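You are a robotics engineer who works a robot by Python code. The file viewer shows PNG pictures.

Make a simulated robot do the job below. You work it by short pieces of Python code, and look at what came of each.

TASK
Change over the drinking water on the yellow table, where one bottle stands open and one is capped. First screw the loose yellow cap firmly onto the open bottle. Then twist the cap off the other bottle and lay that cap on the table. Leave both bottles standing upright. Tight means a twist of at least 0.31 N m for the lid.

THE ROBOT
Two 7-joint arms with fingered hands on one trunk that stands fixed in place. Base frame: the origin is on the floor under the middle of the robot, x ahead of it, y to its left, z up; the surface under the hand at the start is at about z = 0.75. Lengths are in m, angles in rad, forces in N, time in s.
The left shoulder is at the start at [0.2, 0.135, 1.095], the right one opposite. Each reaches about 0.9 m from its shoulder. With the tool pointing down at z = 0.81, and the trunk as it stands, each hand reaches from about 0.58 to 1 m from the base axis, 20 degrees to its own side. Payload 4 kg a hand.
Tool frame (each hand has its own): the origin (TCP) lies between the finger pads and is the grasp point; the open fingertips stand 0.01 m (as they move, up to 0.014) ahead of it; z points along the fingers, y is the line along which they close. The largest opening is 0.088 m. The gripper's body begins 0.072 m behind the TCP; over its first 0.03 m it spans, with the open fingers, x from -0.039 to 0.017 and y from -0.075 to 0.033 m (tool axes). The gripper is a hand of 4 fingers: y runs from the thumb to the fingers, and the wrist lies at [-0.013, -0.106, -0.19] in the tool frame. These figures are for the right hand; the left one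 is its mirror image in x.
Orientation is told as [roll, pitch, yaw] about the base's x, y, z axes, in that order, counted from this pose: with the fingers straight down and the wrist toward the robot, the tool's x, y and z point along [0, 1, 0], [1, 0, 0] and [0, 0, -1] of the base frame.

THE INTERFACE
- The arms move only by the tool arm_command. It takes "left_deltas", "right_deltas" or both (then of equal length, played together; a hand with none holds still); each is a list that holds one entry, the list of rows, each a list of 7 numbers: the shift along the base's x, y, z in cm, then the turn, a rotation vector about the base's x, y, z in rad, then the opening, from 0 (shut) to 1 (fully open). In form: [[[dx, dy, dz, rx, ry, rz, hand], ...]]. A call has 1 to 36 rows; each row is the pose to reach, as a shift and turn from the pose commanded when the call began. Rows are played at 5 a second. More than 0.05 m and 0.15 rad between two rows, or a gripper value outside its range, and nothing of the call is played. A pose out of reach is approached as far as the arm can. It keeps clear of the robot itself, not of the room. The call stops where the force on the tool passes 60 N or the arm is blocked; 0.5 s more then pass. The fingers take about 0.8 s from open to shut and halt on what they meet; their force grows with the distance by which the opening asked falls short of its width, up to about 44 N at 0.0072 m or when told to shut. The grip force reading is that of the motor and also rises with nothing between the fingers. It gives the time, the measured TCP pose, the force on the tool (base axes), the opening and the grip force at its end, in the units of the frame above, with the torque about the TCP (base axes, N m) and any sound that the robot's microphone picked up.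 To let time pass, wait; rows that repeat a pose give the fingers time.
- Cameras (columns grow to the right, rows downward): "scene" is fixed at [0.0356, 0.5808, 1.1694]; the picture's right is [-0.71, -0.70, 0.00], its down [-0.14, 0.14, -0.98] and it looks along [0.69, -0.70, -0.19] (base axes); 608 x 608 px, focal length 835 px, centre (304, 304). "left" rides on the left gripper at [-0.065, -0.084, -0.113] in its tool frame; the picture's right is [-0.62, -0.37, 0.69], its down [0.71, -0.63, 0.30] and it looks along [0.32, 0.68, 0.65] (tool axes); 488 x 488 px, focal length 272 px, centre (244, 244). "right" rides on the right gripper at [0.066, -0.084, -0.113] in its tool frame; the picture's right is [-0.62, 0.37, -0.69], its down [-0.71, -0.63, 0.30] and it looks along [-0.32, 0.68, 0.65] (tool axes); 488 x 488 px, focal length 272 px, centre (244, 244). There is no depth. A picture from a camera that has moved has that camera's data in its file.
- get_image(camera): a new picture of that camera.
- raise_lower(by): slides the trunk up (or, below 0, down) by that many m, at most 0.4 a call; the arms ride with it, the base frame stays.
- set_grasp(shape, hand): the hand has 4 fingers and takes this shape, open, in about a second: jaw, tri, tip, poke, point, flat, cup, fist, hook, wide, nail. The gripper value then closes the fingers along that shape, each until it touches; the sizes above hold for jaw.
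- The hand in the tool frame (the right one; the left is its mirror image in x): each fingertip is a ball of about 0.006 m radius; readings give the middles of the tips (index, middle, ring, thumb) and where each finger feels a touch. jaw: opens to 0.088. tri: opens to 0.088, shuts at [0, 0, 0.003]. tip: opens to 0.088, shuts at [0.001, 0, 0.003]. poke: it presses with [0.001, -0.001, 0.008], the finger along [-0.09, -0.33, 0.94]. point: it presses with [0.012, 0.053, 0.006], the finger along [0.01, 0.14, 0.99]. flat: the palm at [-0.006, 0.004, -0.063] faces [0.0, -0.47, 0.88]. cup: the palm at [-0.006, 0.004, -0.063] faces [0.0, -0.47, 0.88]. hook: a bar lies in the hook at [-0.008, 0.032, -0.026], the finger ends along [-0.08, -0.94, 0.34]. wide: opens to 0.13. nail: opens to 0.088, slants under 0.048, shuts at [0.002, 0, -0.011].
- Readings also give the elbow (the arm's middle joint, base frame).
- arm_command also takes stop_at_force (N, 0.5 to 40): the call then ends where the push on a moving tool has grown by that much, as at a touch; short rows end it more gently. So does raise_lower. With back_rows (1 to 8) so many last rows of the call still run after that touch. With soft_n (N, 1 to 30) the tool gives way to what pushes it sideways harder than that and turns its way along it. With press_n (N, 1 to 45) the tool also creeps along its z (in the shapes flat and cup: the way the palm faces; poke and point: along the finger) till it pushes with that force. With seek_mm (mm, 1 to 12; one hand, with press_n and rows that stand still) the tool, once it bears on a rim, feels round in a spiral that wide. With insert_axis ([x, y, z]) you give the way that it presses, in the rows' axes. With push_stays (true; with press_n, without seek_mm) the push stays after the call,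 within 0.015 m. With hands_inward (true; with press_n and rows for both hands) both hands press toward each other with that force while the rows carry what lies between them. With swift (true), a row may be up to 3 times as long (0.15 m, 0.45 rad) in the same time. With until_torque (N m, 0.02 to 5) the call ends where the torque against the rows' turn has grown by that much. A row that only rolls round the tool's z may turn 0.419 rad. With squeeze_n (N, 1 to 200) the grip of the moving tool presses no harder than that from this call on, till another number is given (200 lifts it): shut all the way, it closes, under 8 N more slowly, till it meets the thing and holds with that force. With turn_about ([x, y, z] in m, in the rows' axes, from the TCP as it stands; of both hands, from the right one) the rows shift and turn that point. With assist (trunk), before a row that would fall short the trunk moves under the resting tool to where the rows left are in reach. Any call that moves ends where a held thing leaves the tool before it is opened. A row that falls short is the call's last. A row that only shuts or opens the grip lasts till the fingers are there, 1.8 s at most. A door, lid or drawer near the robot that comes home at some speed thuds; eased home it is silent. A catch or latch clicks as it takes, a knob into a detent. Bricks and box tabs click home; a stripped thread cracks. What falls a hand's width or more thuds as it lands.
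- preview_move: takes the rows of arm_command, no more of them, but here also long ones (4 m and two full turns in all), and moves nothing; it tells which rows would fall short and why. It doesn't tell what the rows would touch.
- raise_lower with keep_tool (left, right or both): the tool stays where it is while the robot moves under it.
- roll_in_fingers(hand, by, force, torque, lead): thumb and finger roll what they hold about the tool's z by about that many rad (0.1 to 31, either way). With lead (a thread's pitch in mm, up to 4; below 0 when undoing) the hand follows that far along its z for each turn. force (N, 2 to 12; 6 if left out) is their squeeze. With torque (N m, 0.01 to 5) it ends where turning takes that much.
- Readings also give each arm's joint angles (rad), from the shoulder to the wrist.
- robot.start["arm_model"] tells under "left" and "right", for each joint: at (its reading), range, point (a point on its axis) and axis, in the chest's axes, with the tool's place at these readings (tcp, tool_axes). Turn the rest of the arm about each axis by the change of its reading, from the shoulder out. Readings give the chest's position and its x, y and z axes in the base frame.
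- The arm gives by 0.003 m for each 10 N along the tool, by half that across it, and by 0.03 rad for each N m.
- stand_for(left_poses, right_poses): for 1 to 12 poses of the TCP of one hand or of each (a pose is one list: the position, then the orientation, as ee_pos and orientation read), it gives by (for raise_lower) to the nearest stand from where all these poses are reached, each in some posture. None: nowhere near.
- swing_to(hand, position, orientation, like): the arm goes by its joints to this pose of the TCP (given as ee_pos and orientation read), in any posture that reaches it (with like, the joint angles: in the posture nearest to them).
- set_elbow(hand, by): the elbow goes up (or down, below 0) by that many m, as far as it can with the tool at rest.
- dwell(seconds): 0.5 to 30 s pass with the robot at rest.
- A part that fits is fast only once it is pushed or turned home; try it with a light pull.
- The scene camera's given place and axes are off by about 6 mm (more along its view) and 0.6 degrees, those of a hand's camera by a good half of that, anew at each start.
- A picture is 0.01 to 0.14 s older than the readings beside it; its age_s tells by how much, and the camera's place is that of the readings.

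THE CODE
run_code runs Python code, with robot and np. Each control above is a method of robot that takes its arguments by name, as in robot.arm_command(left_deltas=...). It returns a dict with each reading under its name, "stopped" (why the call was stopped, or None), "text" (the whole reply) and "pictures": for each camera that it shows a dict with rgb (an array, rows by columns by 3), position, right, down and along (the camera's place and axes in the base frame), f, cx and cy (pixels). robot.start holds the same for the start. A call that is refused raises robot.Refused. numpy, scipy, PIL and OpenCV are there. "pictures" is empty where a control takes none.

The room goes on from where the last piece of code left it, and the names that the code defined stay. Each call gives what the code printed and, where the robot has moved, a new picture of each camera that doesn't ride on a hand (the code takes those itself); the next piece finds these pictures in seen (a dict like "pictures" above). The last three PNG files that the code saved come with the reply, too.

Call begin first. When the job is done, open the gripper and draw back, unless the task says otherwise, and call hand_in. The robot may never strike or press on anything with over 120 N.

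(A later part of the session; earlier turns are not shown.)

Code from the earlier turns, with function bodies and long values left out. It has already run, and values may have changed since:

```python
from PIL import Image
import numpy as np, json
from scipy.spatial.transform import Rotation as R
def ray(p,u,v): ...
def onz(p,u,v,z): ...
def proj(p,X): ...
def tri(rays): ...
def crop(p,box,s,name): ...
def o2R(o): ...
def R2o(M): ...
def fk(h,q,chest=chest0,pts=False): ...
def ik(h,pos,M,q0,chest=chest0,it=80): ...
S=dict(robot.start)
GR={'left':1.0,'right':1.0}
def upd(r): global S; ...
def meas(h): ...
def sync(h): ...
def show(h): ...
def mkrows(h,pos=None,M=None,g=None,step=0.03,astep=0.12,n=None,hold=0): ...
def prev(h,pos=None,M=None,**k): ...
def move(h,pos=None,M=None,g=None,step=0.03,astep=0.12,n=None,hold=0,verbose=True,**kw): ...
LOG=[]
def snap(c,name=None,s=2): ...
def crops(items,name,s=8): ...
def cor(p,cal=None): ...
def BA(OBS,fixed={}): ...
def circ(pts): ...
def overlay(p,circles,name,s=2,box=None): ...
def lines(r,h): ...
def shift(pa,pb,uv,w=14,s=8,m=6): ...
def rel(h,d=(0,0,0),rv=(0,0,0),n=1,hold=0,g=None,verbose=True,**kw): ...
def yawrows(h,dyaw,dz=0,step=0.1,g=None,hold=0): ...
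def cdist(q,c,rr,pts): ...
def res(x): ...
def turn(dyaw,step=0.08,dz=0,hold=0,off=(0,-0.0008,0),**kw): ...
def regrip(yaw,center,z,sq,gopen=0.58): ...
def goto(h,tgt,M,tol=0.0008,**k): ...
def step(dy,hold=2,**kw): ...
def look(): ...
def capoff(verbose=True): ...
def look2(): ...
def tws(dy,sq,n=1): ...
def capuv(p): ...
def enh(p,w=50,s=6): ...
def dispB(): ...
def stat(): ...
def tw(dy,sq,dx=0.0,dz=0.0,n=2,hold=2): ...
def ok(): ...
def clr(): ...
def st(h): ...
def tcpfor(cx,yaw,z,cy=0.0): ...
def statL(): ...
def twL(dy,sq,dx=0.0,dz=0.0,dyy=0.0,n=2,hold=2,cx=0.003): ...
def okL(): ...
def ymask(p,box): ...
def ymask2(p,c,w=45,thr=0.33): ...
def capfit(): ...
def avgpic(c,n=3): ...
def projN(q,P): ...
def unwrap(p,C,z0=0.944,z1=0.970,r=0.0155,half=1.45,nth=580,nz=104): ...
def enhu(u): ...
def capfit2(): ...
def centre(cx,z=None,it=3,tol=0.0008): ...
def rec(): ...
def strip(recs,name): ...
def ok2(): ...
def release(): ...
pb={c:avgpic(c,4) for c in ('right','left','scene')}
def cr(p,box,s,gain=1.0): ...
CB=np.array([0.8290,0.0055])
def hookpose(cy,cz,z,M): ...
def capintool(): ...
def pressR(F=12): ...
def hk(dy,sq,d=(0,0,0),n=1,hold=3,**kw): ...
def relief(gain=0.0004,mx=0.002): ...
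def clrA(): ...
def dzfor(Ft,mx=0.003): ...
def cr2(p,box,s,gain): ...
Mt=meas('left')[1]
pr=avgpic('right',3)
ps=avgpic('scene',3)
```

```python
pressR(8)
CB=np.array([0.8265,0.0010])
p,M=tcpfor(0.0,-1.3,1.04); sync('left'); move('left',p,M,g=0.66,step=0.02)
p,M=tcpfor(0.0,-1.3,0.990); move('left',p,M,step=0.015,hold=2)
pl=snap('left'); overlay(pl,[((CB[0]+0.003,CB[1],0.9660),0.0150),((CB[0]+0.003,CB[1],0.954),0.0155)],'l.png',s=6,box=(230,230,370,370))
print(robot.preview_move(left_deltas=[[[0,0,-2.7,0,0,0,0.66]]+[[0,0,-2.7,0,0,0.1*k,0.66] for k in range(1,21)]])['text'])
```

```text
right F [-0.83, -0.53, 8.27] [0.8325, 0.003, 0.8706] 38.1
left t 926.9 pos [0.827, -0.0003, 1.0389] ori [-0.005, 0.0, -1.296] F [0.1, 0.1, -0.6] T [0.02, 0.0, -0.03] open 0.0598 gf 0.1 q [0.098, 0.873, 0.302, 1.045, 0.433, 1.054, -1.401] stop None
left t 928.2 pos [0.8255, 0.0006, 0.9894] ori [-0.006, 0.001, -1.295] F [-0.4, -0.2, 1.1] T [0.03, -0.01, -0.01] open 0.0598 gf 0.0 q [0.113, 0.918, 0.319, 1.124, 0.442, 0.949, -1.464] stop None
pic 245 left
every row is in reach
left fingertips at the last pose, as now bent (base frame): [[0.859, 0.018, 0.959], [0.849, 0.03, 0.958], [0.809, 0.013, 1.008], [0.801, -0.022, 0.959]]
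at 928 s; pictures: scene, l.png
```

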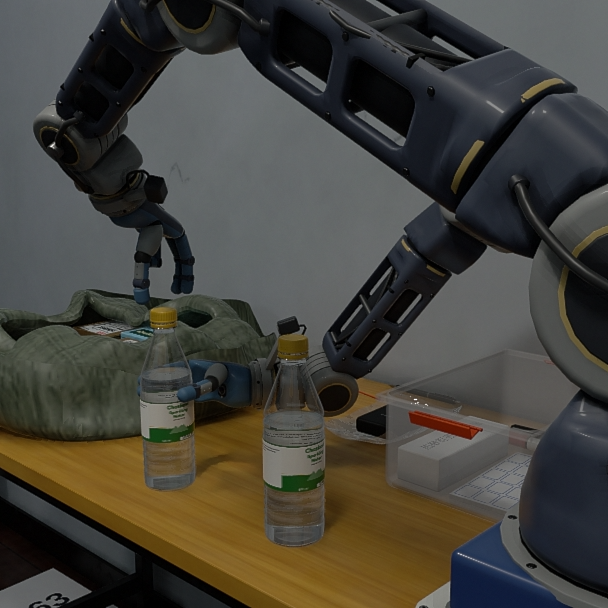

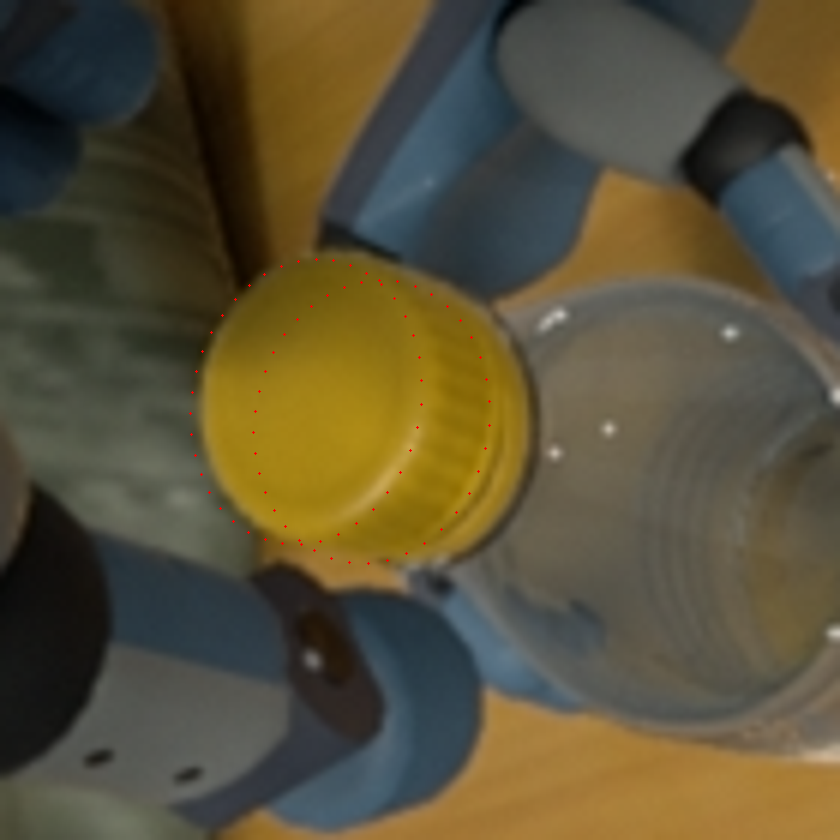

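```python
CB=np.array([0.8260,0.0005])
p,M=tcpfor(0.0,-1.3,0.9632); goto('left',p,M,step=0.006,stop_at_force=2.5)
centre(0.0,0.9630,it=3)
twL(0,14,hold=6,cx=0)
for i in range(4):
    T=twL(0.12,14,dz=0.00006,cx=0,n=2,hold=2)
    if not okL() or T>0.24: break
```

```text
left t 932.6 pos [0.8275, -0.0001, 0.9619] ori [0.002, -0.002, -1.303] F [0.0, 0.5, 0.6] T [-0.03, -0.02, 0.01] open 0.0598 gf 0.0 q [0.12, 0.956, 0.332, 1.141, 0.442, 0.901, -1.506] stop None
yaw -1.303 pos [0.8275, -0.0004, 0.9617] F [0.23, -0.87, 0.07] T [-0.01, 0.03, 0.02] | RTz -0.02 RF [-0.3, 0.9, 8.6] op 0.0235 gf 3.0
     tips [[-6.7, 16.8, 4.0], [8.3, 15.9, 4.5], [21.1, -4.6, -51.2], [0.3, -21.6, 2.9]] touch [[-4.8, 12.9, 3.2], [6.3, 12.9, 3.2], '-', [0.0, -16.9, 2.6]] None []
   cap in tool [ 0.0002 -0.0017] [-0.0003 -0.0019] [ 0.0008 -0.0015]
yaw -1.303 pos [0.8269, 0.0005, 0.963] F [0.53, -1.19, 0.21] T [-0.02, 0.0, 0.0] | RTz -0.01 RF [-1.0, 0.7, 8.9] op 0.0237 gf 3.2
     tips [[-8.2, 19.3, 3.7], [7.4, 20.1, 2.8], [20.9, -5.6, -51.3], [0.5, -19.7, 2.8]] touch [[-5.9, 15.0, 3.7], [4.8, 14.6, 3.6], '-', [0.5, -15.8, 3.3]] None []
   cap in tool [-0.0002  0.0004] [0.0006 0.0008] [-0.0009  0.    ]
yaw -1.303 pos [0.8269, 0.0005, 0.9627] F [0.53, -0.9, -0.03] T [-0.02, -0.02, -0.02] | RTz -0.02 RF [-1.5, 1.0, 8.3] op 0.0227 gf 14.0
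     tips [[-8.6, 17.8, 4.2], [7.5, 18.6, 2.9], [21.5, -3.8, -54.5], [0.5, -18.6, 3.0]] touch [[-6.5, 14.6, 4.2], [6.1, 14.6, 2.6], '-', [-0.1, -14.7, 1.8]] None []
yaw -1.186 pos [0.8266, 0.001, 0.9627] F [1.27, -0.91, 0.23] T [0.01, -0.03, 0.0] | RTz 0.0 RF [-1.1, 0.1, 8.4] op 0.0227 gf 14.1
     tips [[-8.5, 18.5, 3.3], [7.4, 17.5, 2.5], [21.5, -3.8, -54.5], [1.0, -18.1, 2.3]] touch [[-6.3, 15.7, 3.7], [5.7, 13.5, 3.2], '-', [-0.4, -14.5, 2.9]] None []
yaw -1.068 pos [0.8271, 0.0007, 0.9631] F [0.16, -1.09, 0.28] T [-0.03, 0.01, -0.04] | RTz 0.07 RF [-0.4, 0.7, 8.0] op 0.0221 gf 13.9
     tips [[-8.5, 18.5, 3.3], [7.4, 17.5, 2.5], [22.8, -3.2, -54.8], [0.3, -19.2, 2.4]] touch [[-6.2, 14.9, 3.6], [6.1, 13.8, 2.7], '-', [0.0, -15.3, 1.8]] None []
yaw -0.947 pos [0.827, 0.0009, 0.9633] F [-0.26, -0.6, -0.5] T [0.02, 0.01, -0.01] | RTz -0.01 RF [-1.0, -0.1, 9.1] op 0.0221 gf 13.7
     tips [[-8.5, 18.5, 3.3], [6.9, 16.7, 3.3], [22.8, -3.2, -54.8], [0.3, -19.2, 2.4]] touch [[-6.5, 14.9, 2.2], [6.4, 14.4, 2.9], '-', [0.0, -14.9, 3.3]] None []
yaw -0.819 pos [0.8264, 0.0009, 0.9634] F [0.67, -0.47, -0.29] T [0.01, -0.01, -0.01] | RTz 0.01 RF [-1.1, -0.3, 7.5] op 0.0221 gf 14.4
     tips [[-8.5, 18.5, 3.3], [7.4, 17.2, 3.0], [22.8, -3.2, -54.8], [0.3, -19.2, 2.4]] touch [[-6.3, 14.7, 3.4], [6.3, 14.0, 3.4], '-', [-0.1, -15.0, 2.6]] None []
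at 946 s; pictures: scene
```

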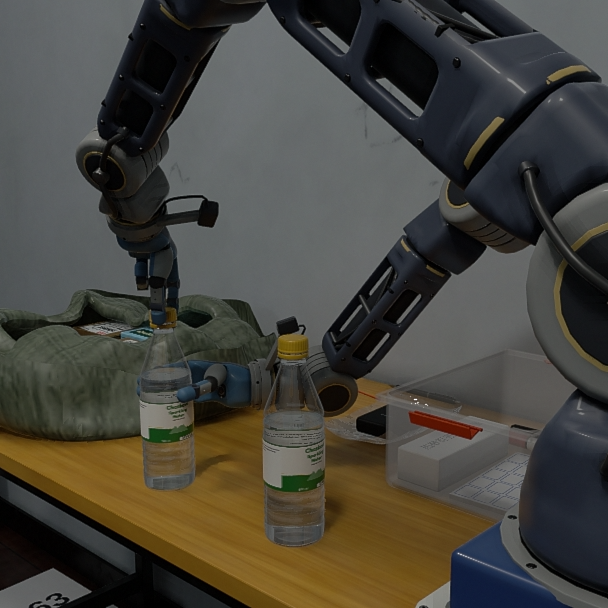

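```python
TURN=0.484
def stroke(yend,sq=14,ch=0.3):
    global TURN
    while S['left_orientation'][2]<yend-0.05:
        dy=min(ch,yend-S['left_orientation'][2]); F=np.array(S['left_mean force'])
        d=relief(0.0004,0.0015)+[0,0,0.00048*dy+float(np.clip((F[2]+0.8)*0.0003,-0.0008,0.0008))]
        n=int(np.ceil(dy/0.08)); y0=S['left_orientation'][2]
        rel('left',d,(0,0,dy),n=n,hold=2,g=0.0,verbose=False,squeeze_n=float(sq)); TURN+=S['left_orientation'][2]-y0
        tp=np.array(S['left_fingertips'])[[0,1,3],:2]*1000
        print('turn %.2f yaw %.2f'%(TURN,S['left_orientation'][2]),S['left_ee_pos'],'F',S['left_mean force'],'Tz',S['left_torque'][2],'tips',tp.round(0).tolist(),S['stopped'],[l for l in S['text'].split('\n') if 'sound' in l.lower()])
        if not ok2(): print('NOT OK'); return False
    return True
stroke(0.6); print(S['left_joint angles'],S['left_elbow'])
pr=snap('right'); crops([(pr,(120,170),70)],'r.png',s=6)
```

```text
turn 0.77 yaw -0.53 [0.8269, 0.0006, 0.9635] F [-0.55, 0.22, -0.23] Tz 0.01 tips [[-8.0, 18.0], [7.0, 16.0], [-1.0, -19.0]] None []
turn 1.08 yaw -0.22 [0.8262, 0.0028, 0.964] F [-0.82, 0.33, -0.86] Tz 0.01 tips [[-8.0, 18.0], [7.0, 16.0], [-1.0, -19.0]] None []
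turn 1.38 yaw 0.08 [0.8262, 0.0029, 0.9643] F [-1.46, -0.38, -1.05] Tz -0.04 tips [[-8.0, 18.0], [7.0, 16.0], [-1.0, -19.0]] None []
turn 1.68 yaw 0.38 [0.827, 0.0017, 0.9645] F [-1.16, -0.26, -1.03] Tz -0.05 tips [[-8.0, 18.0], [7.0, 16.0], [-1.0, -19.0]] None []
turn 1.90 yaw 0.59 [0.8247, 0.0017, 0.9645] F [-0.29, 0.04, -0.18] Tz 0.01 tips [[-8.0, 18.0], [7.0, 16.0], [-1.0, -19.0]] None []
[-0.911, 1.079, -1.084, 1.422, 0.646, 0.632, 0.52] [0.4227, -0.104, 1.2436]
pic 246 right
crop origin 50 100 scale 6
at 953 s; pictures: scene, r.png
```

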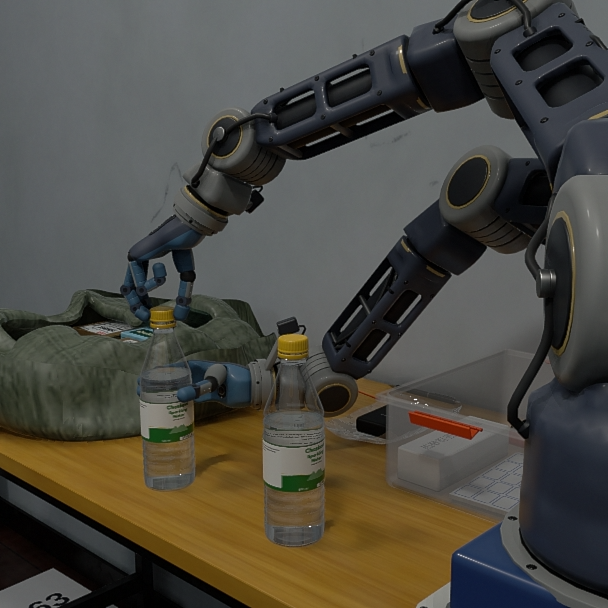

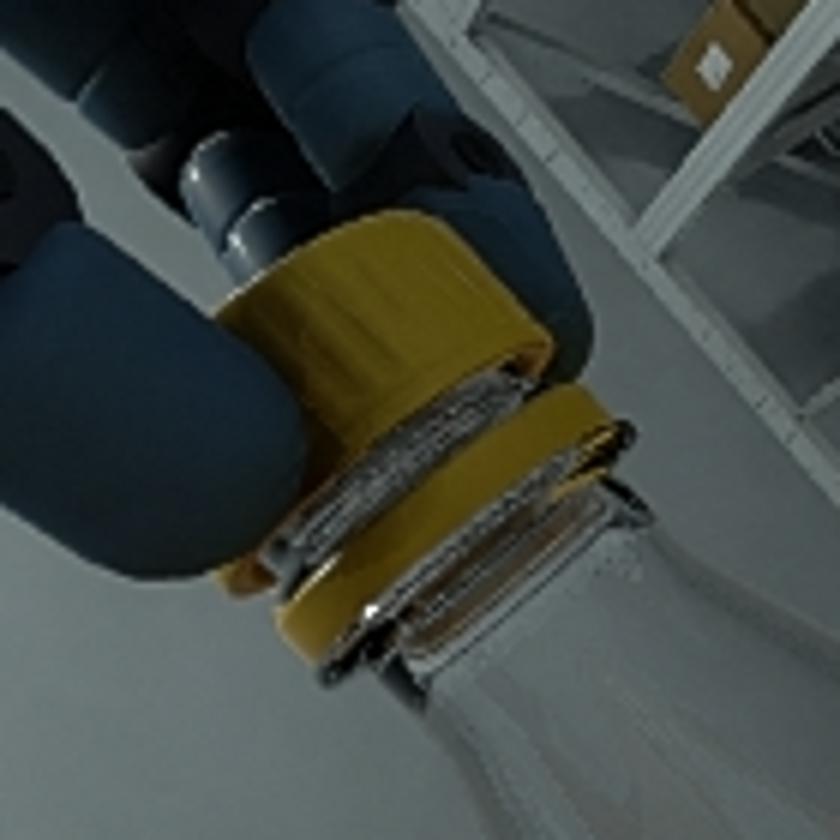

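```python
def regripL(z):
    rel('left',hold=2,g=0.4,verbose=False); rel('left',hold=2,g=0.62,verbose=False)
    p,M=tcpfor(0.0,-1.3,z); sync('left'); move('left',p,M,astep=0.1,hold=2,verbose=False)
    if S['stopped']: show('left'); return False
    goto('left',p,M)
    centre(0.0,z,it=3)
    twL(0,14,hold=6,cx=0); return ok2()
CB=np.array([0.8268,0.0006])
if regripL(0.9642): stroke(0.4)
pr=snap('right'); crops([(pr,(120,170),70)],'r.png',s=6)
```

```text
left t 961.0 pos [0.8262, 0.0004, 0.9643] ori [-0.003, 0.0, -1.3] F [0.5, 0.1, 0.1] T [0.01, -0.01, 0.0] open 0.0549 gf 0.0 q [0.117, 0.953, 0.328, 1.138, 0.443, 0.909, -1.501] stop None
yaw -1.300 pos [0.8262, 0.0003, 0.9641] F [0.06, -0.18, -0.08] T [-0.01, 0.01, 0.0] | RTz -0.03 RF [0.1, -1.0, 6.3] op 0.0259 gf 3.2
     tips [[-7.9, 16.4, 2.6], [6.9, 17.7, 2.8], [20.7, -4.8, -50.4], [-0.4, -21.5, 1.8]] touch [[-5.8, 13.2, 3.5], [5.2, 14.1, 3.0], '-', [0.4, -17.4, 2.4]] None []
   cap in tool [ 0.0009 -0.0014] [ 0.0011 -0.0015] [ 0.0007 -0.0012]
yaw -1.300 pos [0.8274, 0.0012, 0.9642] F [-0.11, -0.34, 0.12] T [-0.01, 0.02, 0.02] | RTz 0.0 RF [-0.4, 0.2, 7.4] op 0.0247 gf 2.9
     tips [[-6.9, 18.2, 4.0], [7.2, 18.1, 3.2], [20.8, -5.8, -50.3], [-0.2, -20.7, 2.8]] touch [[-6.1, 13.8, 3.6], [4.8, 13.4, 3.6], '-', [-0.3, -16.4, 2.4]] None []
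   cap in tool [-0.0006 -0.0008] [ 0.     -0.0006] [-0.0012 -0.0009]
yaw -1.300 pos [0.8274, 0.0012, 0.9642] F [-0.32, -0.1, 0.09] T [0.0, 0.0, 0.03] | RTz -0.02 RF [0.6, 0.6, 7.5] op 0.0217 gf 13.8
     tips [[-8.0, 17.6, 4.4], [8.1, 16.9, 2.9], [20.6, -4.1, -54.9], [0.0, -18.9, 2.3]] touch [[-6.5, 14.1, 3.7], [7.1, 13.4, 2.0], '-', [-0.6, -15.2, 3.4]] None []
turn 2.19 yaw -1.01 [0.8273, 0.0013, 0.9647] F [-0.36, -0.88, -0.42] Tz -0.06 tips [[-8.0, 18.0], [8.0, 17.0], [1.0, -19.0]] None []
turn 2.49 yaw -0.71 [0.8271, 0.0013, 0.9639] F [0.27, 0.43, 0.51] Tz -0.03 tips [[-8.0, 16.0], [8.0, 17.0], [1.0, -19.0]] None []
turn 2.79 yaw -0.41 [0.8265, 0.002, 0.9654] F [0.31, 1.13, -2.06] Tz -0.04 tips [[-7.0, 17.0], [8.0, 16.0], [-0.0, -20.0]] None []
turn 3.09 yaw -0.11 [0.827, 0.0019, 0.9654] F [-0.61, 0.94, -0.17] Tz -0.04 tips [[-7.0, 17.0], [8.0, 16.0], [0.0, -19.0]] None []
turn 3.40 yaw 0.20 [0.8262, 0.0014, 0.9652] F [-1.23, 0.62, -0.01] Tz -0.04 tips [[-7.0, 17.0], [8.0, 16.0], [0.0, -19.0]] None []
turn 3.59 yaw 0.40 [0.8259, 0.0017, 0.9656] F [-0.24, -0.62, -1.41] Tz -0.02 tips [[-7.0, 17.0], [8.0, 16.0], [0.0, -19.0]] None []
pic 247 right
crop origin 50 100 scale 6
at 978 s; pictures: scene, r.png
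```

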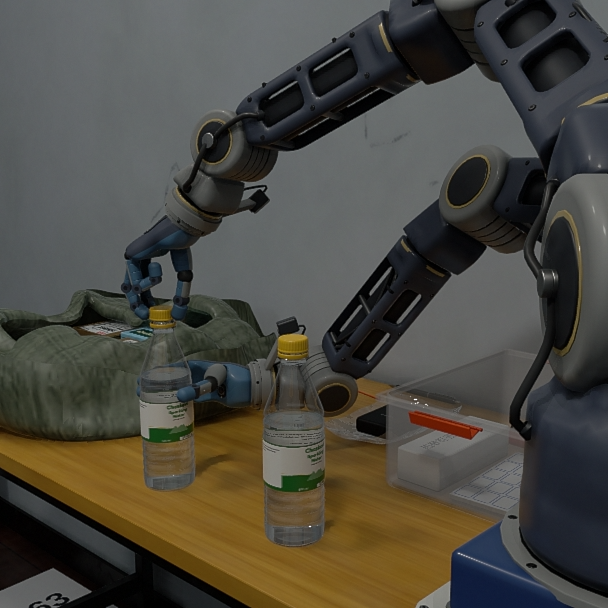

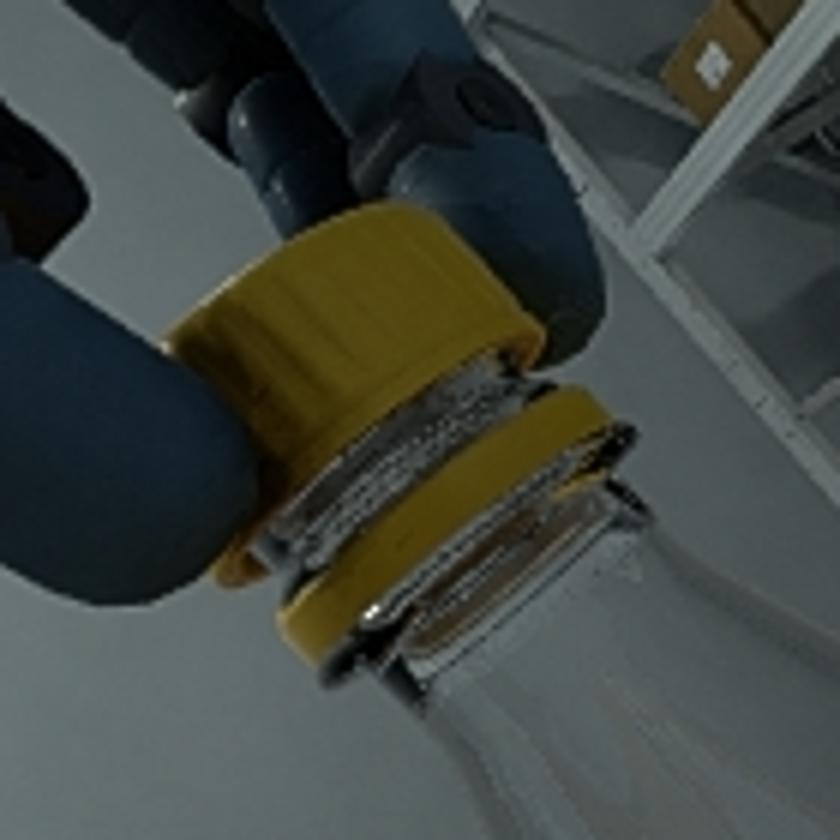

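```python
CB=np.array([0.8272,0.0010])
if regripL(0.9650):
    stroke(0.3)
    for i in range(3):
        rel('left',(0,0,0.0015),n=2,hold=2,g=0.0,verbose=False); print('pull',S['left_ee_pos'],S['left_mean force'],S['stopped'])
        if S['left_mean force'][2]<-2.5: break
pr=snap('right'); crops([(pr,(120,170),70)],'r.png',s=6)
```

```text
left t 985.8 pos [0.8267, 0.0015, 0.9651] ori [0.002, 0.004, -1.303] F [1.1, -0.1, -0.4] T [0.03, 0.0, 0.0] open 0.0538 gf 0.1 q [0.117, 0.951, 0.325, 1.136, 0.442, 0.909, -1.501] stop None
yaw -1.303 pos [0.8267, 0.0013, 0.9651] F [-0.01, -0.36, 0.07] T [-0.02, -0.04, -0.01] | RTz 0.02 RF [-0.6, 0.8, 7.8] op 0.0252 gf 3.2
     tips [[-8.0, 18.2, 3.2], [6.7, 16.4, 3.1], [21.1, -4.2, -51.0], [0.2, -21.1, 2.9]] touch [[-5.2, 14.9, 4.8], [5.1, 13.4, 2.8], '-', [-0.2, -15.7, 2.5]] None []
   cap in tool [-0.0025 -0.0008] [-0.0029 -0.0012] [-0.0021 -0.0003]
yaw -1.303 pos [0.8244, 0.0012, 0.966] F [0.05, -0.52, 0.07] T [0.02, 0.01, 0.01] | RTz -0.02 RF [0.4, -0.7, 6.3] op 0.0276 gf 2.9
     tips [[-7.0, 18.7, 3.1], [7.8, 19.4, 3.0], [21.5, -4.7, -51.0], [-0.5, -20.6, 1.3]] touch [[-4.5, 14.5, 3.2], [4.3, 14.7, 3.1], '-', [-0.5, -14.9, 1.8]] None []
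   cap in tool [ 0.001 -0.   ] [ 0.0013 -0.0001] [0.0006 0.    ]
yaw -1.303 pos [0.8258, 0.0014, 0.964] F [0.04, -0.77, -0.01] T [-0.02, 0.0, 0.02] | RTz 0.01 RF [-0.2, 0.8, 7.5] op 0.0257 gf 2.6
     tips [[-6.9, 18.7, 4.5], [7.1, 19.3, 2.6], [21.1, -4.5, -51.1], [0.0, -20.5, 2.1]] touch [[-5.4, 14.8, 4.9], [5.0, 14.9, 3.2], '-', [0.1, -14.9, 1.5]] None []
   cap in tool [0.0004 0.0001] [ 0.0009 -0.0001] [-0.0001  0.0004]
yaw -1.304 pos [0.8257, 0.0015, 0.964] F [-0.04, -0.75, 0.0] T [-0.02, 0.0, -0.05] | RTz 0.02 RF [1.0, 0.5, 6.8] op 0.0232 gf 13.5
     tips [[-6.5, 16.7, 4.7], [7.7, 18.0, 3.2], [21.2, -4.0, -53.5], [-0.3, -19.0, 2.0]] touch [[-6.5, 14.4, 3.6], [7.8, 14.0, 3.0], '-', [-0.3, -14.3, 2.2]] None []
turn 3.90 yaw -1.00 [0.826, 0.0004, 0.9644] F [1.01, -1.21, -0.08] Tz -0.03 tips [[-6.0, 17.0], [8.0, 18.0], [1.0, -19.0]] None []
turn 4.19 yaw -0.70 [0.8261, 0.0004, 0.9645] F [1.45, -0.26, 0.3] Tz 0.0 tips [[-6.0, 18.0], [8.0, 18.0], [-2.0, -19.0]] None []
turn 4.50 yaw -0.40 [0.8254, 0.0026, 0.9646] F [0.33, -0.19, 0.03] Tz 0.01 tips [[-8.0, 17.0], [8.0, 18.0], [-0.0, -19.0]] None []
turn 4.80 yaw -0.10 [0.8256, -0.0003, 0.965] F [-0.24, 0.22, -0.13] Tz 0.0 tips [[-8.0, 17.0], [8.0, 18.0], [1.0, -19.0]] None []
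turn 5.09 yaw 0.20 [0.8263, 0.0005, 0.9661] F [-0.09, 0.09, -0.32] Tz 0.0 tips [[-8.0, 17.0], [8.0, 18.0], [1.0, -19.0]] None []
turn 5.20 yaw 0.30 [0.8263, 0.0007, 0.9658] F [-0.2, -0.2, 0.09] Tz -0.01 tips [[-8.0, 17.0], [8.0, 18.0], [1.0, -19.0]] None []
pull [0.8263, 0.0014, 0.9668] [-0.29, -0.17, -0.22] None
pull [0.8277, 0.0009, 0.9693] [0.0, -0.06, -0.46] None
pull [0.8264, 0.0008, 0.9699] [-0.2, 0.04, 0.04] None
pic 248 right
crop origin 50 100 scale 6
at 1010 s; pictures: scene, r.png
```

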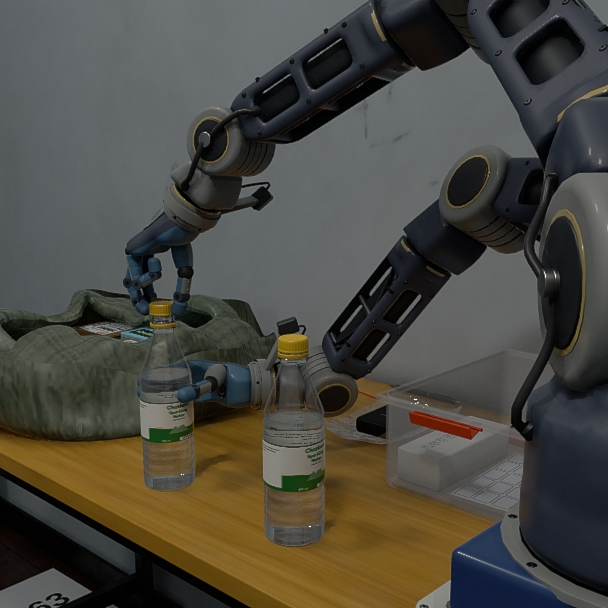

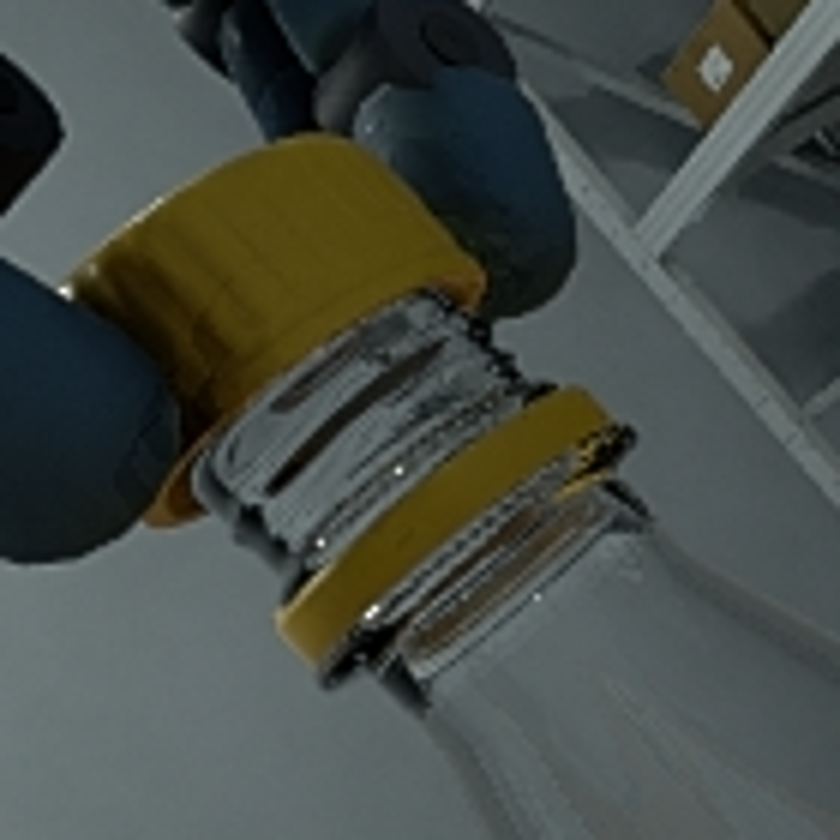

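```python
rel('left',(0,0,0.014),n=7,hold=2,g=0.0,verbose=False,stop_at_force=3.0); statL()
rel('left',(0,0,0.035),n=4,hold=2,g=0.0,verbose=False); statL()
sync('left'); move('left',[0.80,0.06,1.03],o2R([0,0,-0.6]),step=0.02,astep=0.08)
MP=o2R([0,0,-1.35])
move('left',[0.735,0.14,1.02],MP,step=0.02,astep=0.08,hold=2); statL(); print(S['left_elbow'])
prev('left',[0.725,0.14,0.80],MP)
prev('left',[0.725,0.03,0.76],MP)
ps=snap('scene'); pl=snap('left','l.png'); pr=snap('right','r.png')
```

```text
yaw 0.303 pos [0.8255, 0.0003, 0.9832] F [-0.15, -0.34, -0.07] T [-0.03, 0.05, -0.01] | RTz -0.01 RF [0.2, 0.5, 7.6] op 0.0236 gf 10.2
     tips [[-6.3, 17.7, 3.9], [7.1, 17.6, 3.1], [20.6, -3.0, -55.2], [0.6, -20.8, 2.0]] touch [[-5.7, 13.9, 3.9], [5.7, 14.1, 2.1], '-', [0.4, -15.7, 1.9]] None []
yaw 0.302 pos [0.8249, 0.002, 1.0201] F [-0.3, 0.62, 0.4] T [0.01, 0.05, -0.01] | RTz -0.02 RF [-0.1, -0.9, 7.6] op 0.0236 gf 10.4
     tips [[-6.3, 17.7, 3.9], [7.1, 17.6, 3.1], [20.6, -3.0, -55.2], [0.6, -20.8, 2.0]] touch [[-6.5, 13.7, 3.8], [5.8, 13.8, 2.8], '-', [-0.8, -16.6, 2.3]] None []
left t 1015.9 pos [0.8015, 0.0592, 1.0271] ori [-0.003, 0.002, -0.599] F [0.8, 0.2, 0.8] T [0.0, 0.03, -0.05] open 0.0236 gf 9.8 q [-0.072, 0.6, -0.089, 1.56, 0.794, 0.564, -1.182] stop None
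left t 1018.5 pos [0.7352, 0.1393, 1.0184] ori [-0.005, -0.003, -1.346] F [-0.3, 0.5, -0.1] T [0.02, 0.0, 0.0] open 0.0236 gf 9.3 q [0.283, 0.654, 0.113, 1.501, 0.672, 1.079, -1.894] stop None
yaw -1.346 pos [0.7352, 0.1393, 1.0184] F [-0.1, 0.02, -0.06] T [0.02, 0.0, 0.0] | RTz -0.03 RF [0.3, 0.3, 7.9] op 0.0236 gf 9.3
     tips [[-6.3, 17.7, 3.9], [7.1, 17.6, 3.1], [20.6, -3.0, -55.2], [0.6, -20.8, 2.0]] touch [[-6.3, 14.4, 4.7], [6.2, 14.7, 2.8], '-', [0.5, -15.6, 2.1]] None []
[0.4406, 0.2028, 1.3542]
every row is in reach
left fingertips at the last pose, as now bent (base frame): [[0.723, 0.121, 0.795], [0.737, 0.123, 0.796], [0.746, 0.147, 0.854], [0.722, 0.158, 0.797]]
every row is in reach
left fingertips at the last pose, as now bent (base frame): [[0.723, 0.011, 0.755], [0.737, 0.013, 0.756], [0.746, 0.037, 0.814], [0.722, 0.048, 0.757]]
pic 249 scene
pic 250 left
pic 251 right
at 1019 s; pictures: scene, l.png, r.png
```

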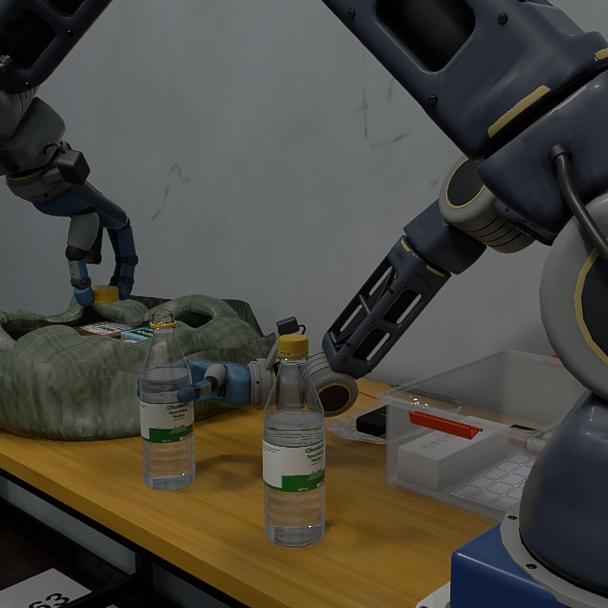

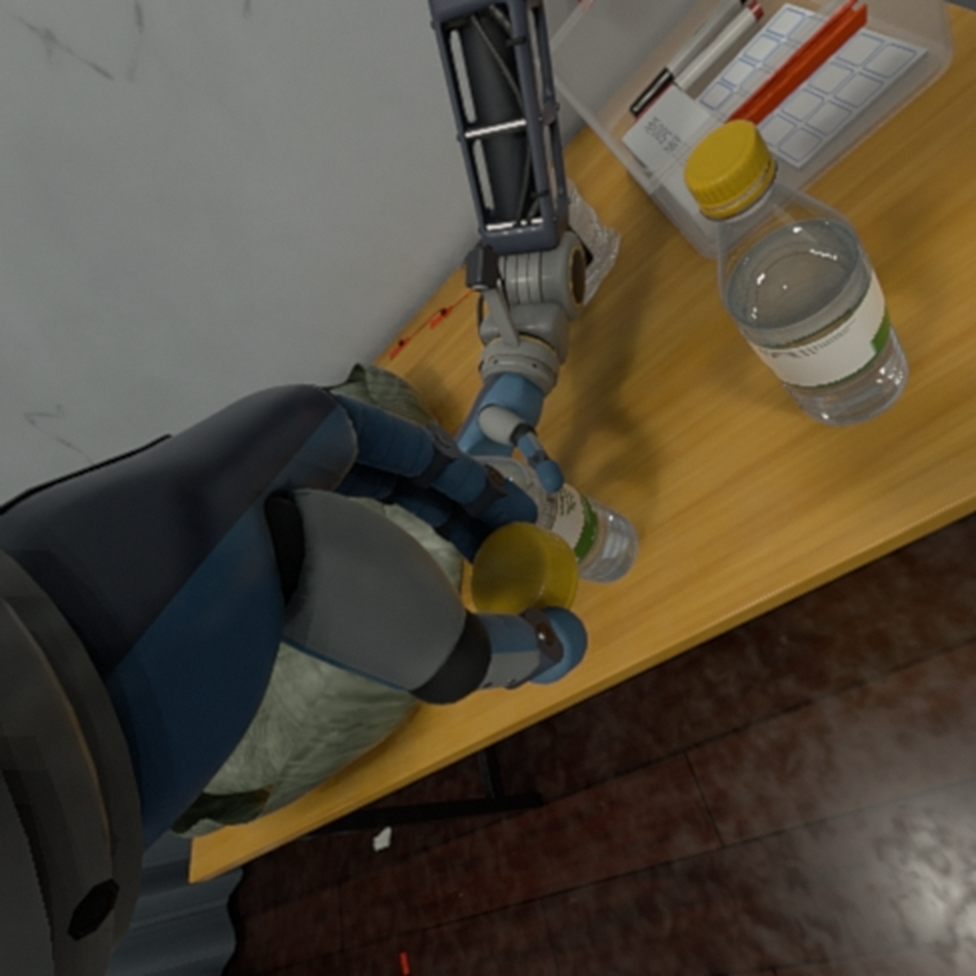

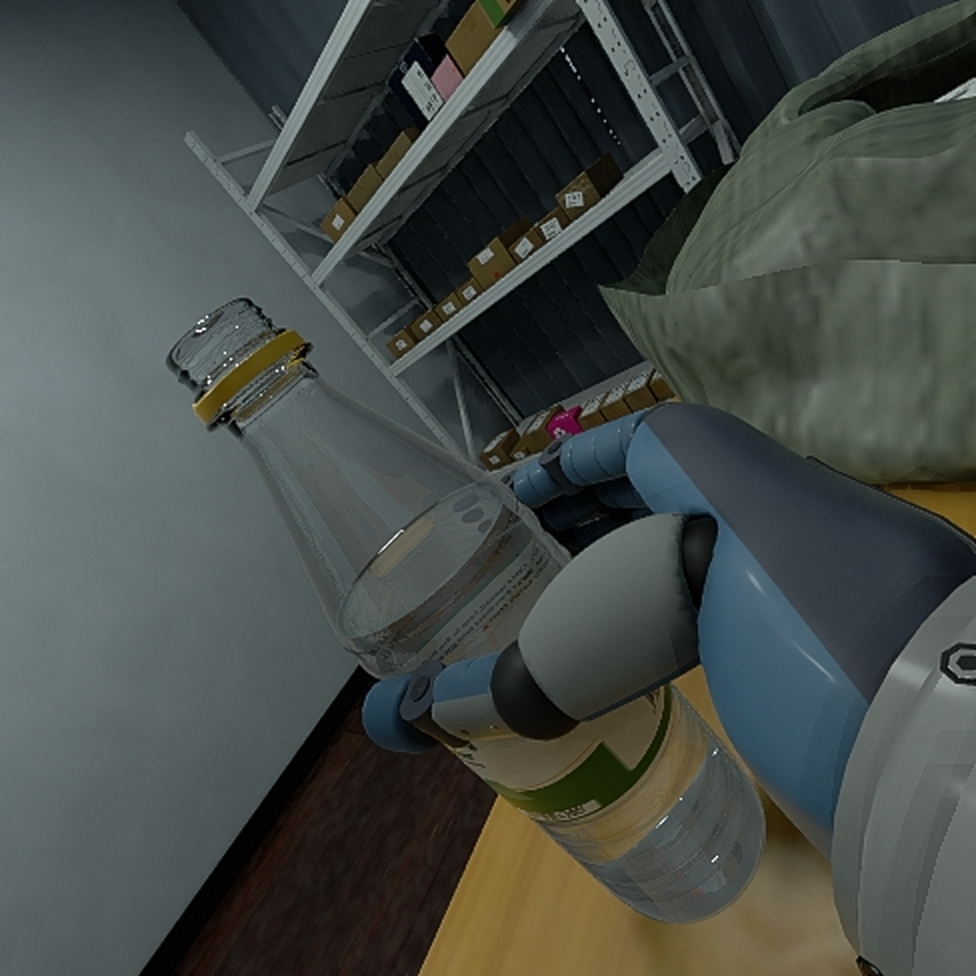

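```python
MP=o2R([0,0,-1.5]); sync('left')
def armpts():
    P=fk('left',S['left_joint angles'],np.array(S['chest position']),pts=True)[2]
    seg=np.array([P[3]+(P[5]-P[3])*t for t in np.linspace(0,1,30)])
    return 'elbow',P[3].round(2),'wrist',P[5].round(2),'dA',np.linalg.norm(seg-[0.621,-0.006,0.96],axis=1).min().round(3),'dB',np.linalg.norm(seg-[0.827,0.0,0.96],axis=1).min().round(3),'chest',S['chest position'][2],'RF',S['right_contact_force'],'clr',round(clr(),3)
move('left',[0.726,0.06,1.0],MP,step=0.02,astep=0.08,verbose=False); print(armpts())
move('left',[0.726,0.045,0.90],MP,step=0.015,verbose=False,stop_at_force=4); print(S['stopped'],armpts())
if not S['stopped']:
    move('left',[0.726,0.025,0.80],MP,step=0.015,hold=2,verbose=False,stop_at_force=4); print(S['stopped'],armpts())
statL(); pl=snap('left','l.png')
```

```text
('elbow', array([0.45, 0.17, 1.35]), 'wrist', array([0.73, 0.17, 1.19]), 'dA', np.float64(0.307), 'dB', np.float64(0.3), 'chest', 1.089, 'RF', [0.0, 0.1, 7.9], 'clr', np.float64(0.08))
None ('elbow', array([0.49, 0.17, 1.3 ]), 'wrist', array([0.73, 0.15, 1.09]), 'dA', np.float64(0.231), 'dB', np.float64(0.222), 'chest', 1.0894, 'RF', [-0.4, 0.0, 8.1], 'clr', np.float64(0.081))
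None ('elbow', array([0.53, 0.18, 1.24]), 'wrist', array([0.73, 0.13, 0.99]), 'dA', np.float64(0.176), 'dB', np.float64(0.166), 'chest', 1.0893, 'RF', [-0.3, 0.1, 5.3], 'clr', np.float64(0.08))
yaw -1.498 pos [0.7276, 0.0255, 0.8004] F [-0.12, 0.06, 0.3] T [-0.01, -0.04, -0.04] | RTz -0.02 RF [-0.3, 0.1, 5.3] op 0.0234 gf 9.7
     tips [[-6.3, 17.7, 3.9], [6.7, 16.4, 2.3], [20.6, -3.0, -55.2], [0.2, -20.2, 3.1]] touch [[-4.7, 13.5, 3.1], [5.4, 14.1, 3.0], '-', [0.3, -16.4, 1.4]] None []
pic 252 left
at 1029 s; pictures: scene, l.png
```

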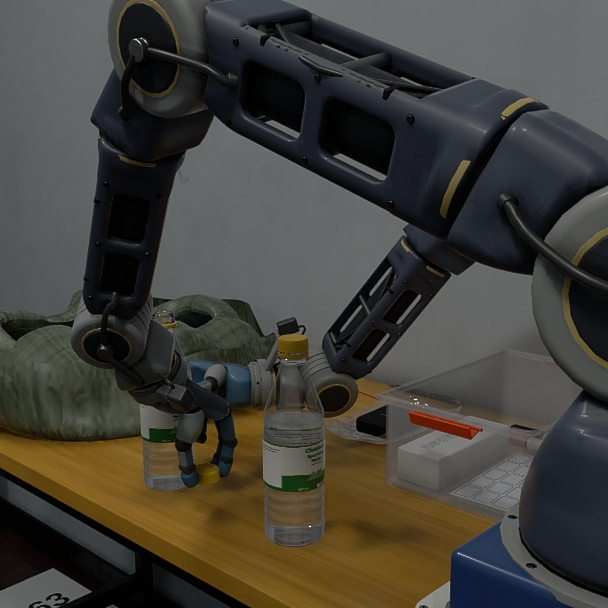

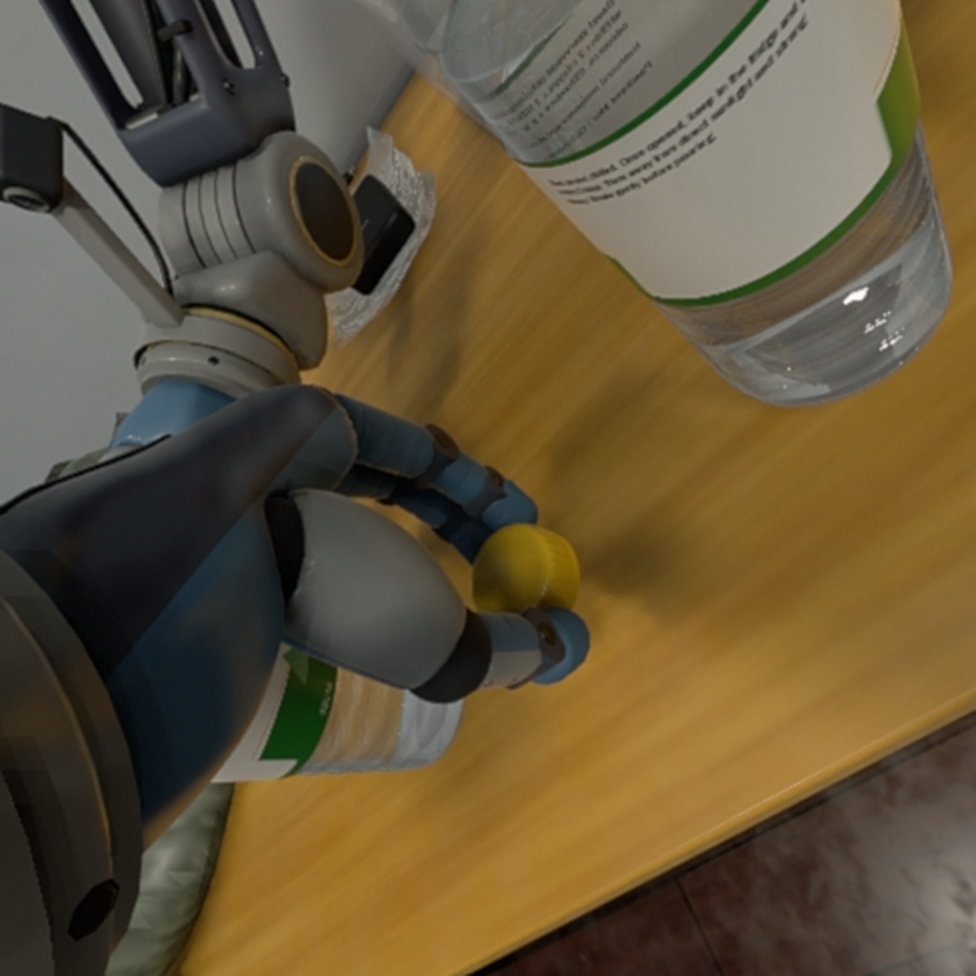

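```python
sync('left'); move('left',[0.726,0.020,0.770],MP,step=0.01,hold=2,verbose=False,stop_at_force=3)
if not S['stopped']:
    rel('left',(0,0,-0.014),n=14,hold=2,g=0.0,verbose=False,stop_at_force=1.5)
statL(); print(S['left_contact_force'])
pl=snap('left')
if S['stopped']:
    rel('left',(0,0,0.0005),hold=2,g=0.0,verbose=False,squeeze_n=3.0)
    rel('left',hold=3,g=0.40,verbose=False); rel('left',(0,0,0.002),hold=3,g=0.55,verbose=False); statL()
    rel('left',(0,0,0.05),n=6,hold=2,verbose=False); statL()
pl2=snap('left'); ps=snap('scene')
crops([(pl,(265,285),70),(pl2,(320,300),70)],'l.png',s=5); crops([(ps,(215,470),80)],'s.png',s=5)
```

```text
yaw -1.498 pos [0.7256, 0.0188, 0.7604] F [0.06, 0.23, 0.16] T [0.02, -0.01, -0.01] | RTz -0.01 RF [0.1, 0.8, 1.9] op 0.0251 gf 10.7
     tips [[-6.9, 16.9, 3.0], [8.1, 17.2, 3.0], [20.6, -3.0, -55.2], [0.4, -19.8, 1.9]] touch [[-6.0, 14.0, 2.9], [6.7, 14.8, 3.0], '-', [0.2, -16.0, 1.8]] stopped in row 12 (left hand): the force on the tool changed by as much as was asked; the commanded pose now lies on the row's line, as far along as the tool got []
[0.4, 0.0, 0.3]
pic 253 left
yaw -1.498 pos [0.7249, 0.0202, 0.7639] F [0.25, -0.15, 0.06] T [-0.06, 0.03, 0.05] | RTz 0.01 RF [0.4, -0.4, 3.5] op 0.0464 gf 0.0
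     tips [[-7.7, 29.9, 2.8], [6.8, 29.9, 3.0], [20.6, -6.3, -47.2], [1.2, -29.7, 3.3]] touch None None []
yaw -1.498 pos [0.7249, 0.0185, 0.8127] F [0.0, -0.3, -0.07] T [0.0, -0.02, -0.01] | RTz 0.0 RF [1.2, 0.2, 3.5] op 0.0464 gf 0.1
     tips [[-7.7, 29.9, 2.8], [6.8, 29.9, 3.0], [20.6, -6.3, -47.2], [1.2, -29.7, 3.3]] touch None None []
pic 254 left
pic 255 scene
crop origin 195 215 scale 5
crop origin 250 230 scale 5
crop origin 135 390 scale 5
at 1039 s; pictures: scene, l.png, s.png
```

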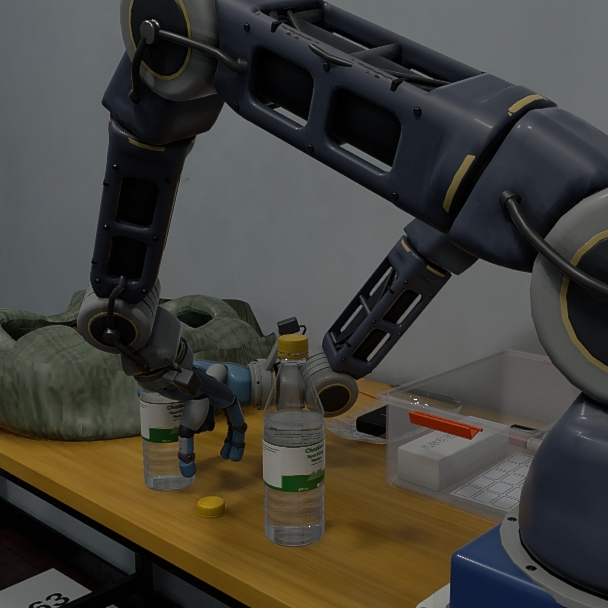

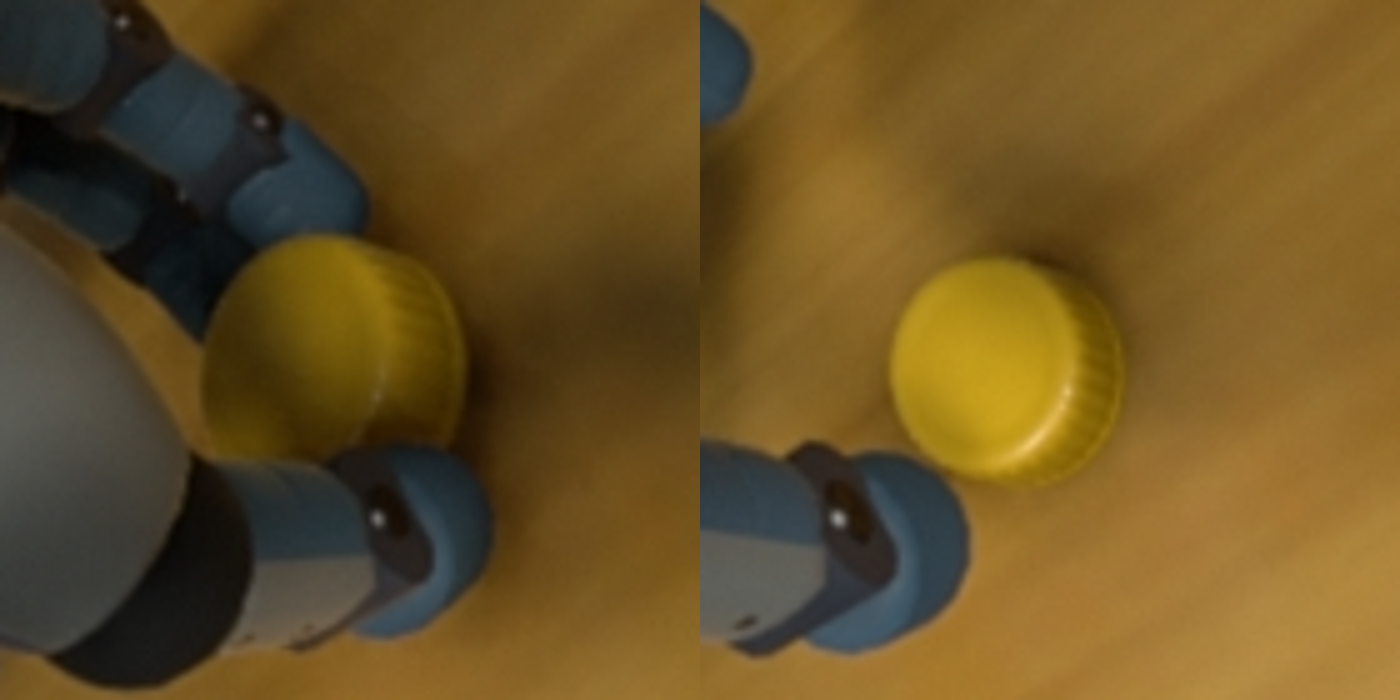

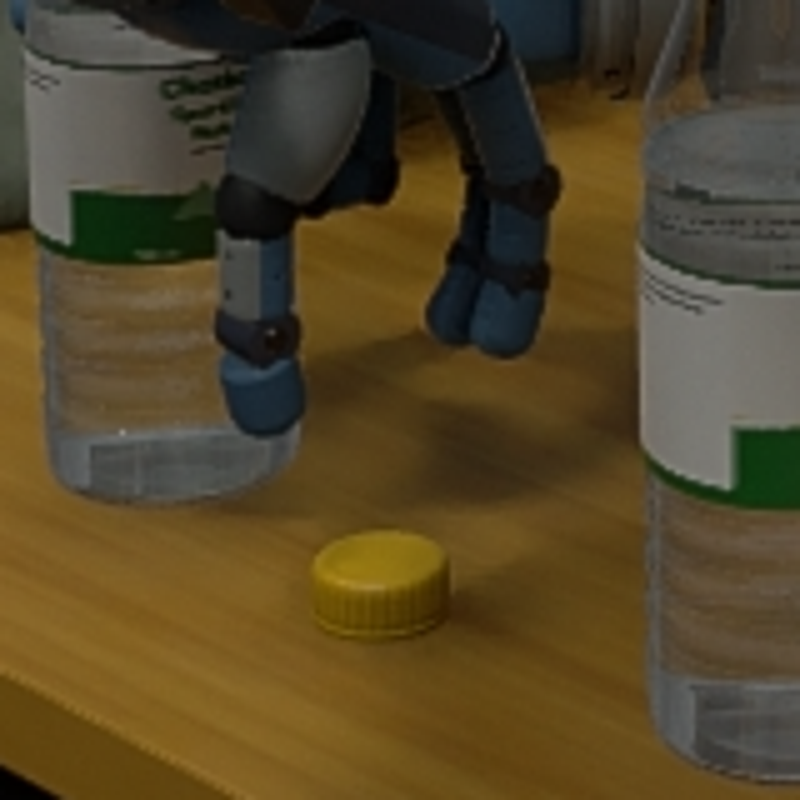

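```python
sync('left'); move('left',[0.726,0.06,0.90],MP,step=0.015,verbose=False,stop_at_force=4); print(S['stopped'])
move('left',[0.726,0.12,1.02],MP,step=0.02,verbose=False); 
move('left',[0.70,0.24,1.04],o2R([0,0,-0.9]),step=0.025,astep=0.08,g=1.0,hold=2); print(S['left_elbow'])
ps=avgpic('scene',2); p0=dict(robot.start['pictures']['scene'])
Image.fromarray(np.hstack([cr2(p0,(110,290,350,560),3,1.5),cr2(ps,(110,290,350,560),3,1.5)])).save('s.png')
st('right')
```

```text
None
left t 1047.4 pos [0.7011, 0.2409, 1.0391] ori [-0.002, 0.002, -0.902] F [0.1, 0.5, -0.2] T [0.02, 0.01, 0.0] open 0.082 gf 0.0 q [0.436, 0.497, 0.023, 1.696, 0.794, 0.937, -1.801] stop None
[0.3866, 0.2202, 1.3891]
right pos [0.8325, 0.0035, 0.8708] yaw [1.584, -0.024, 0.1] F [-0.2, -0.9, 3.9] mF [0.26, -0.09, 2.99] T [0.06, -0.09, -0.02] op 0.0477 gf 37.2 
   tips [[0.002, 0.0254, 0.0033], [-0.0103, 0.0254, 0.0042], [-0.0242, 0.0245, 0.0013], [0.0002, -0.0388, 0.0028]] 
    ['right_touch: [[0.0026, 0.0232, 0.0027], [-0.0098, 0.0222, 0.0035], [-0.0238, 0.0221, 0.0013], [0.0001, -0.0359, 0.0008]]'] None
at 1047 s; pictures: scene, s.png
```

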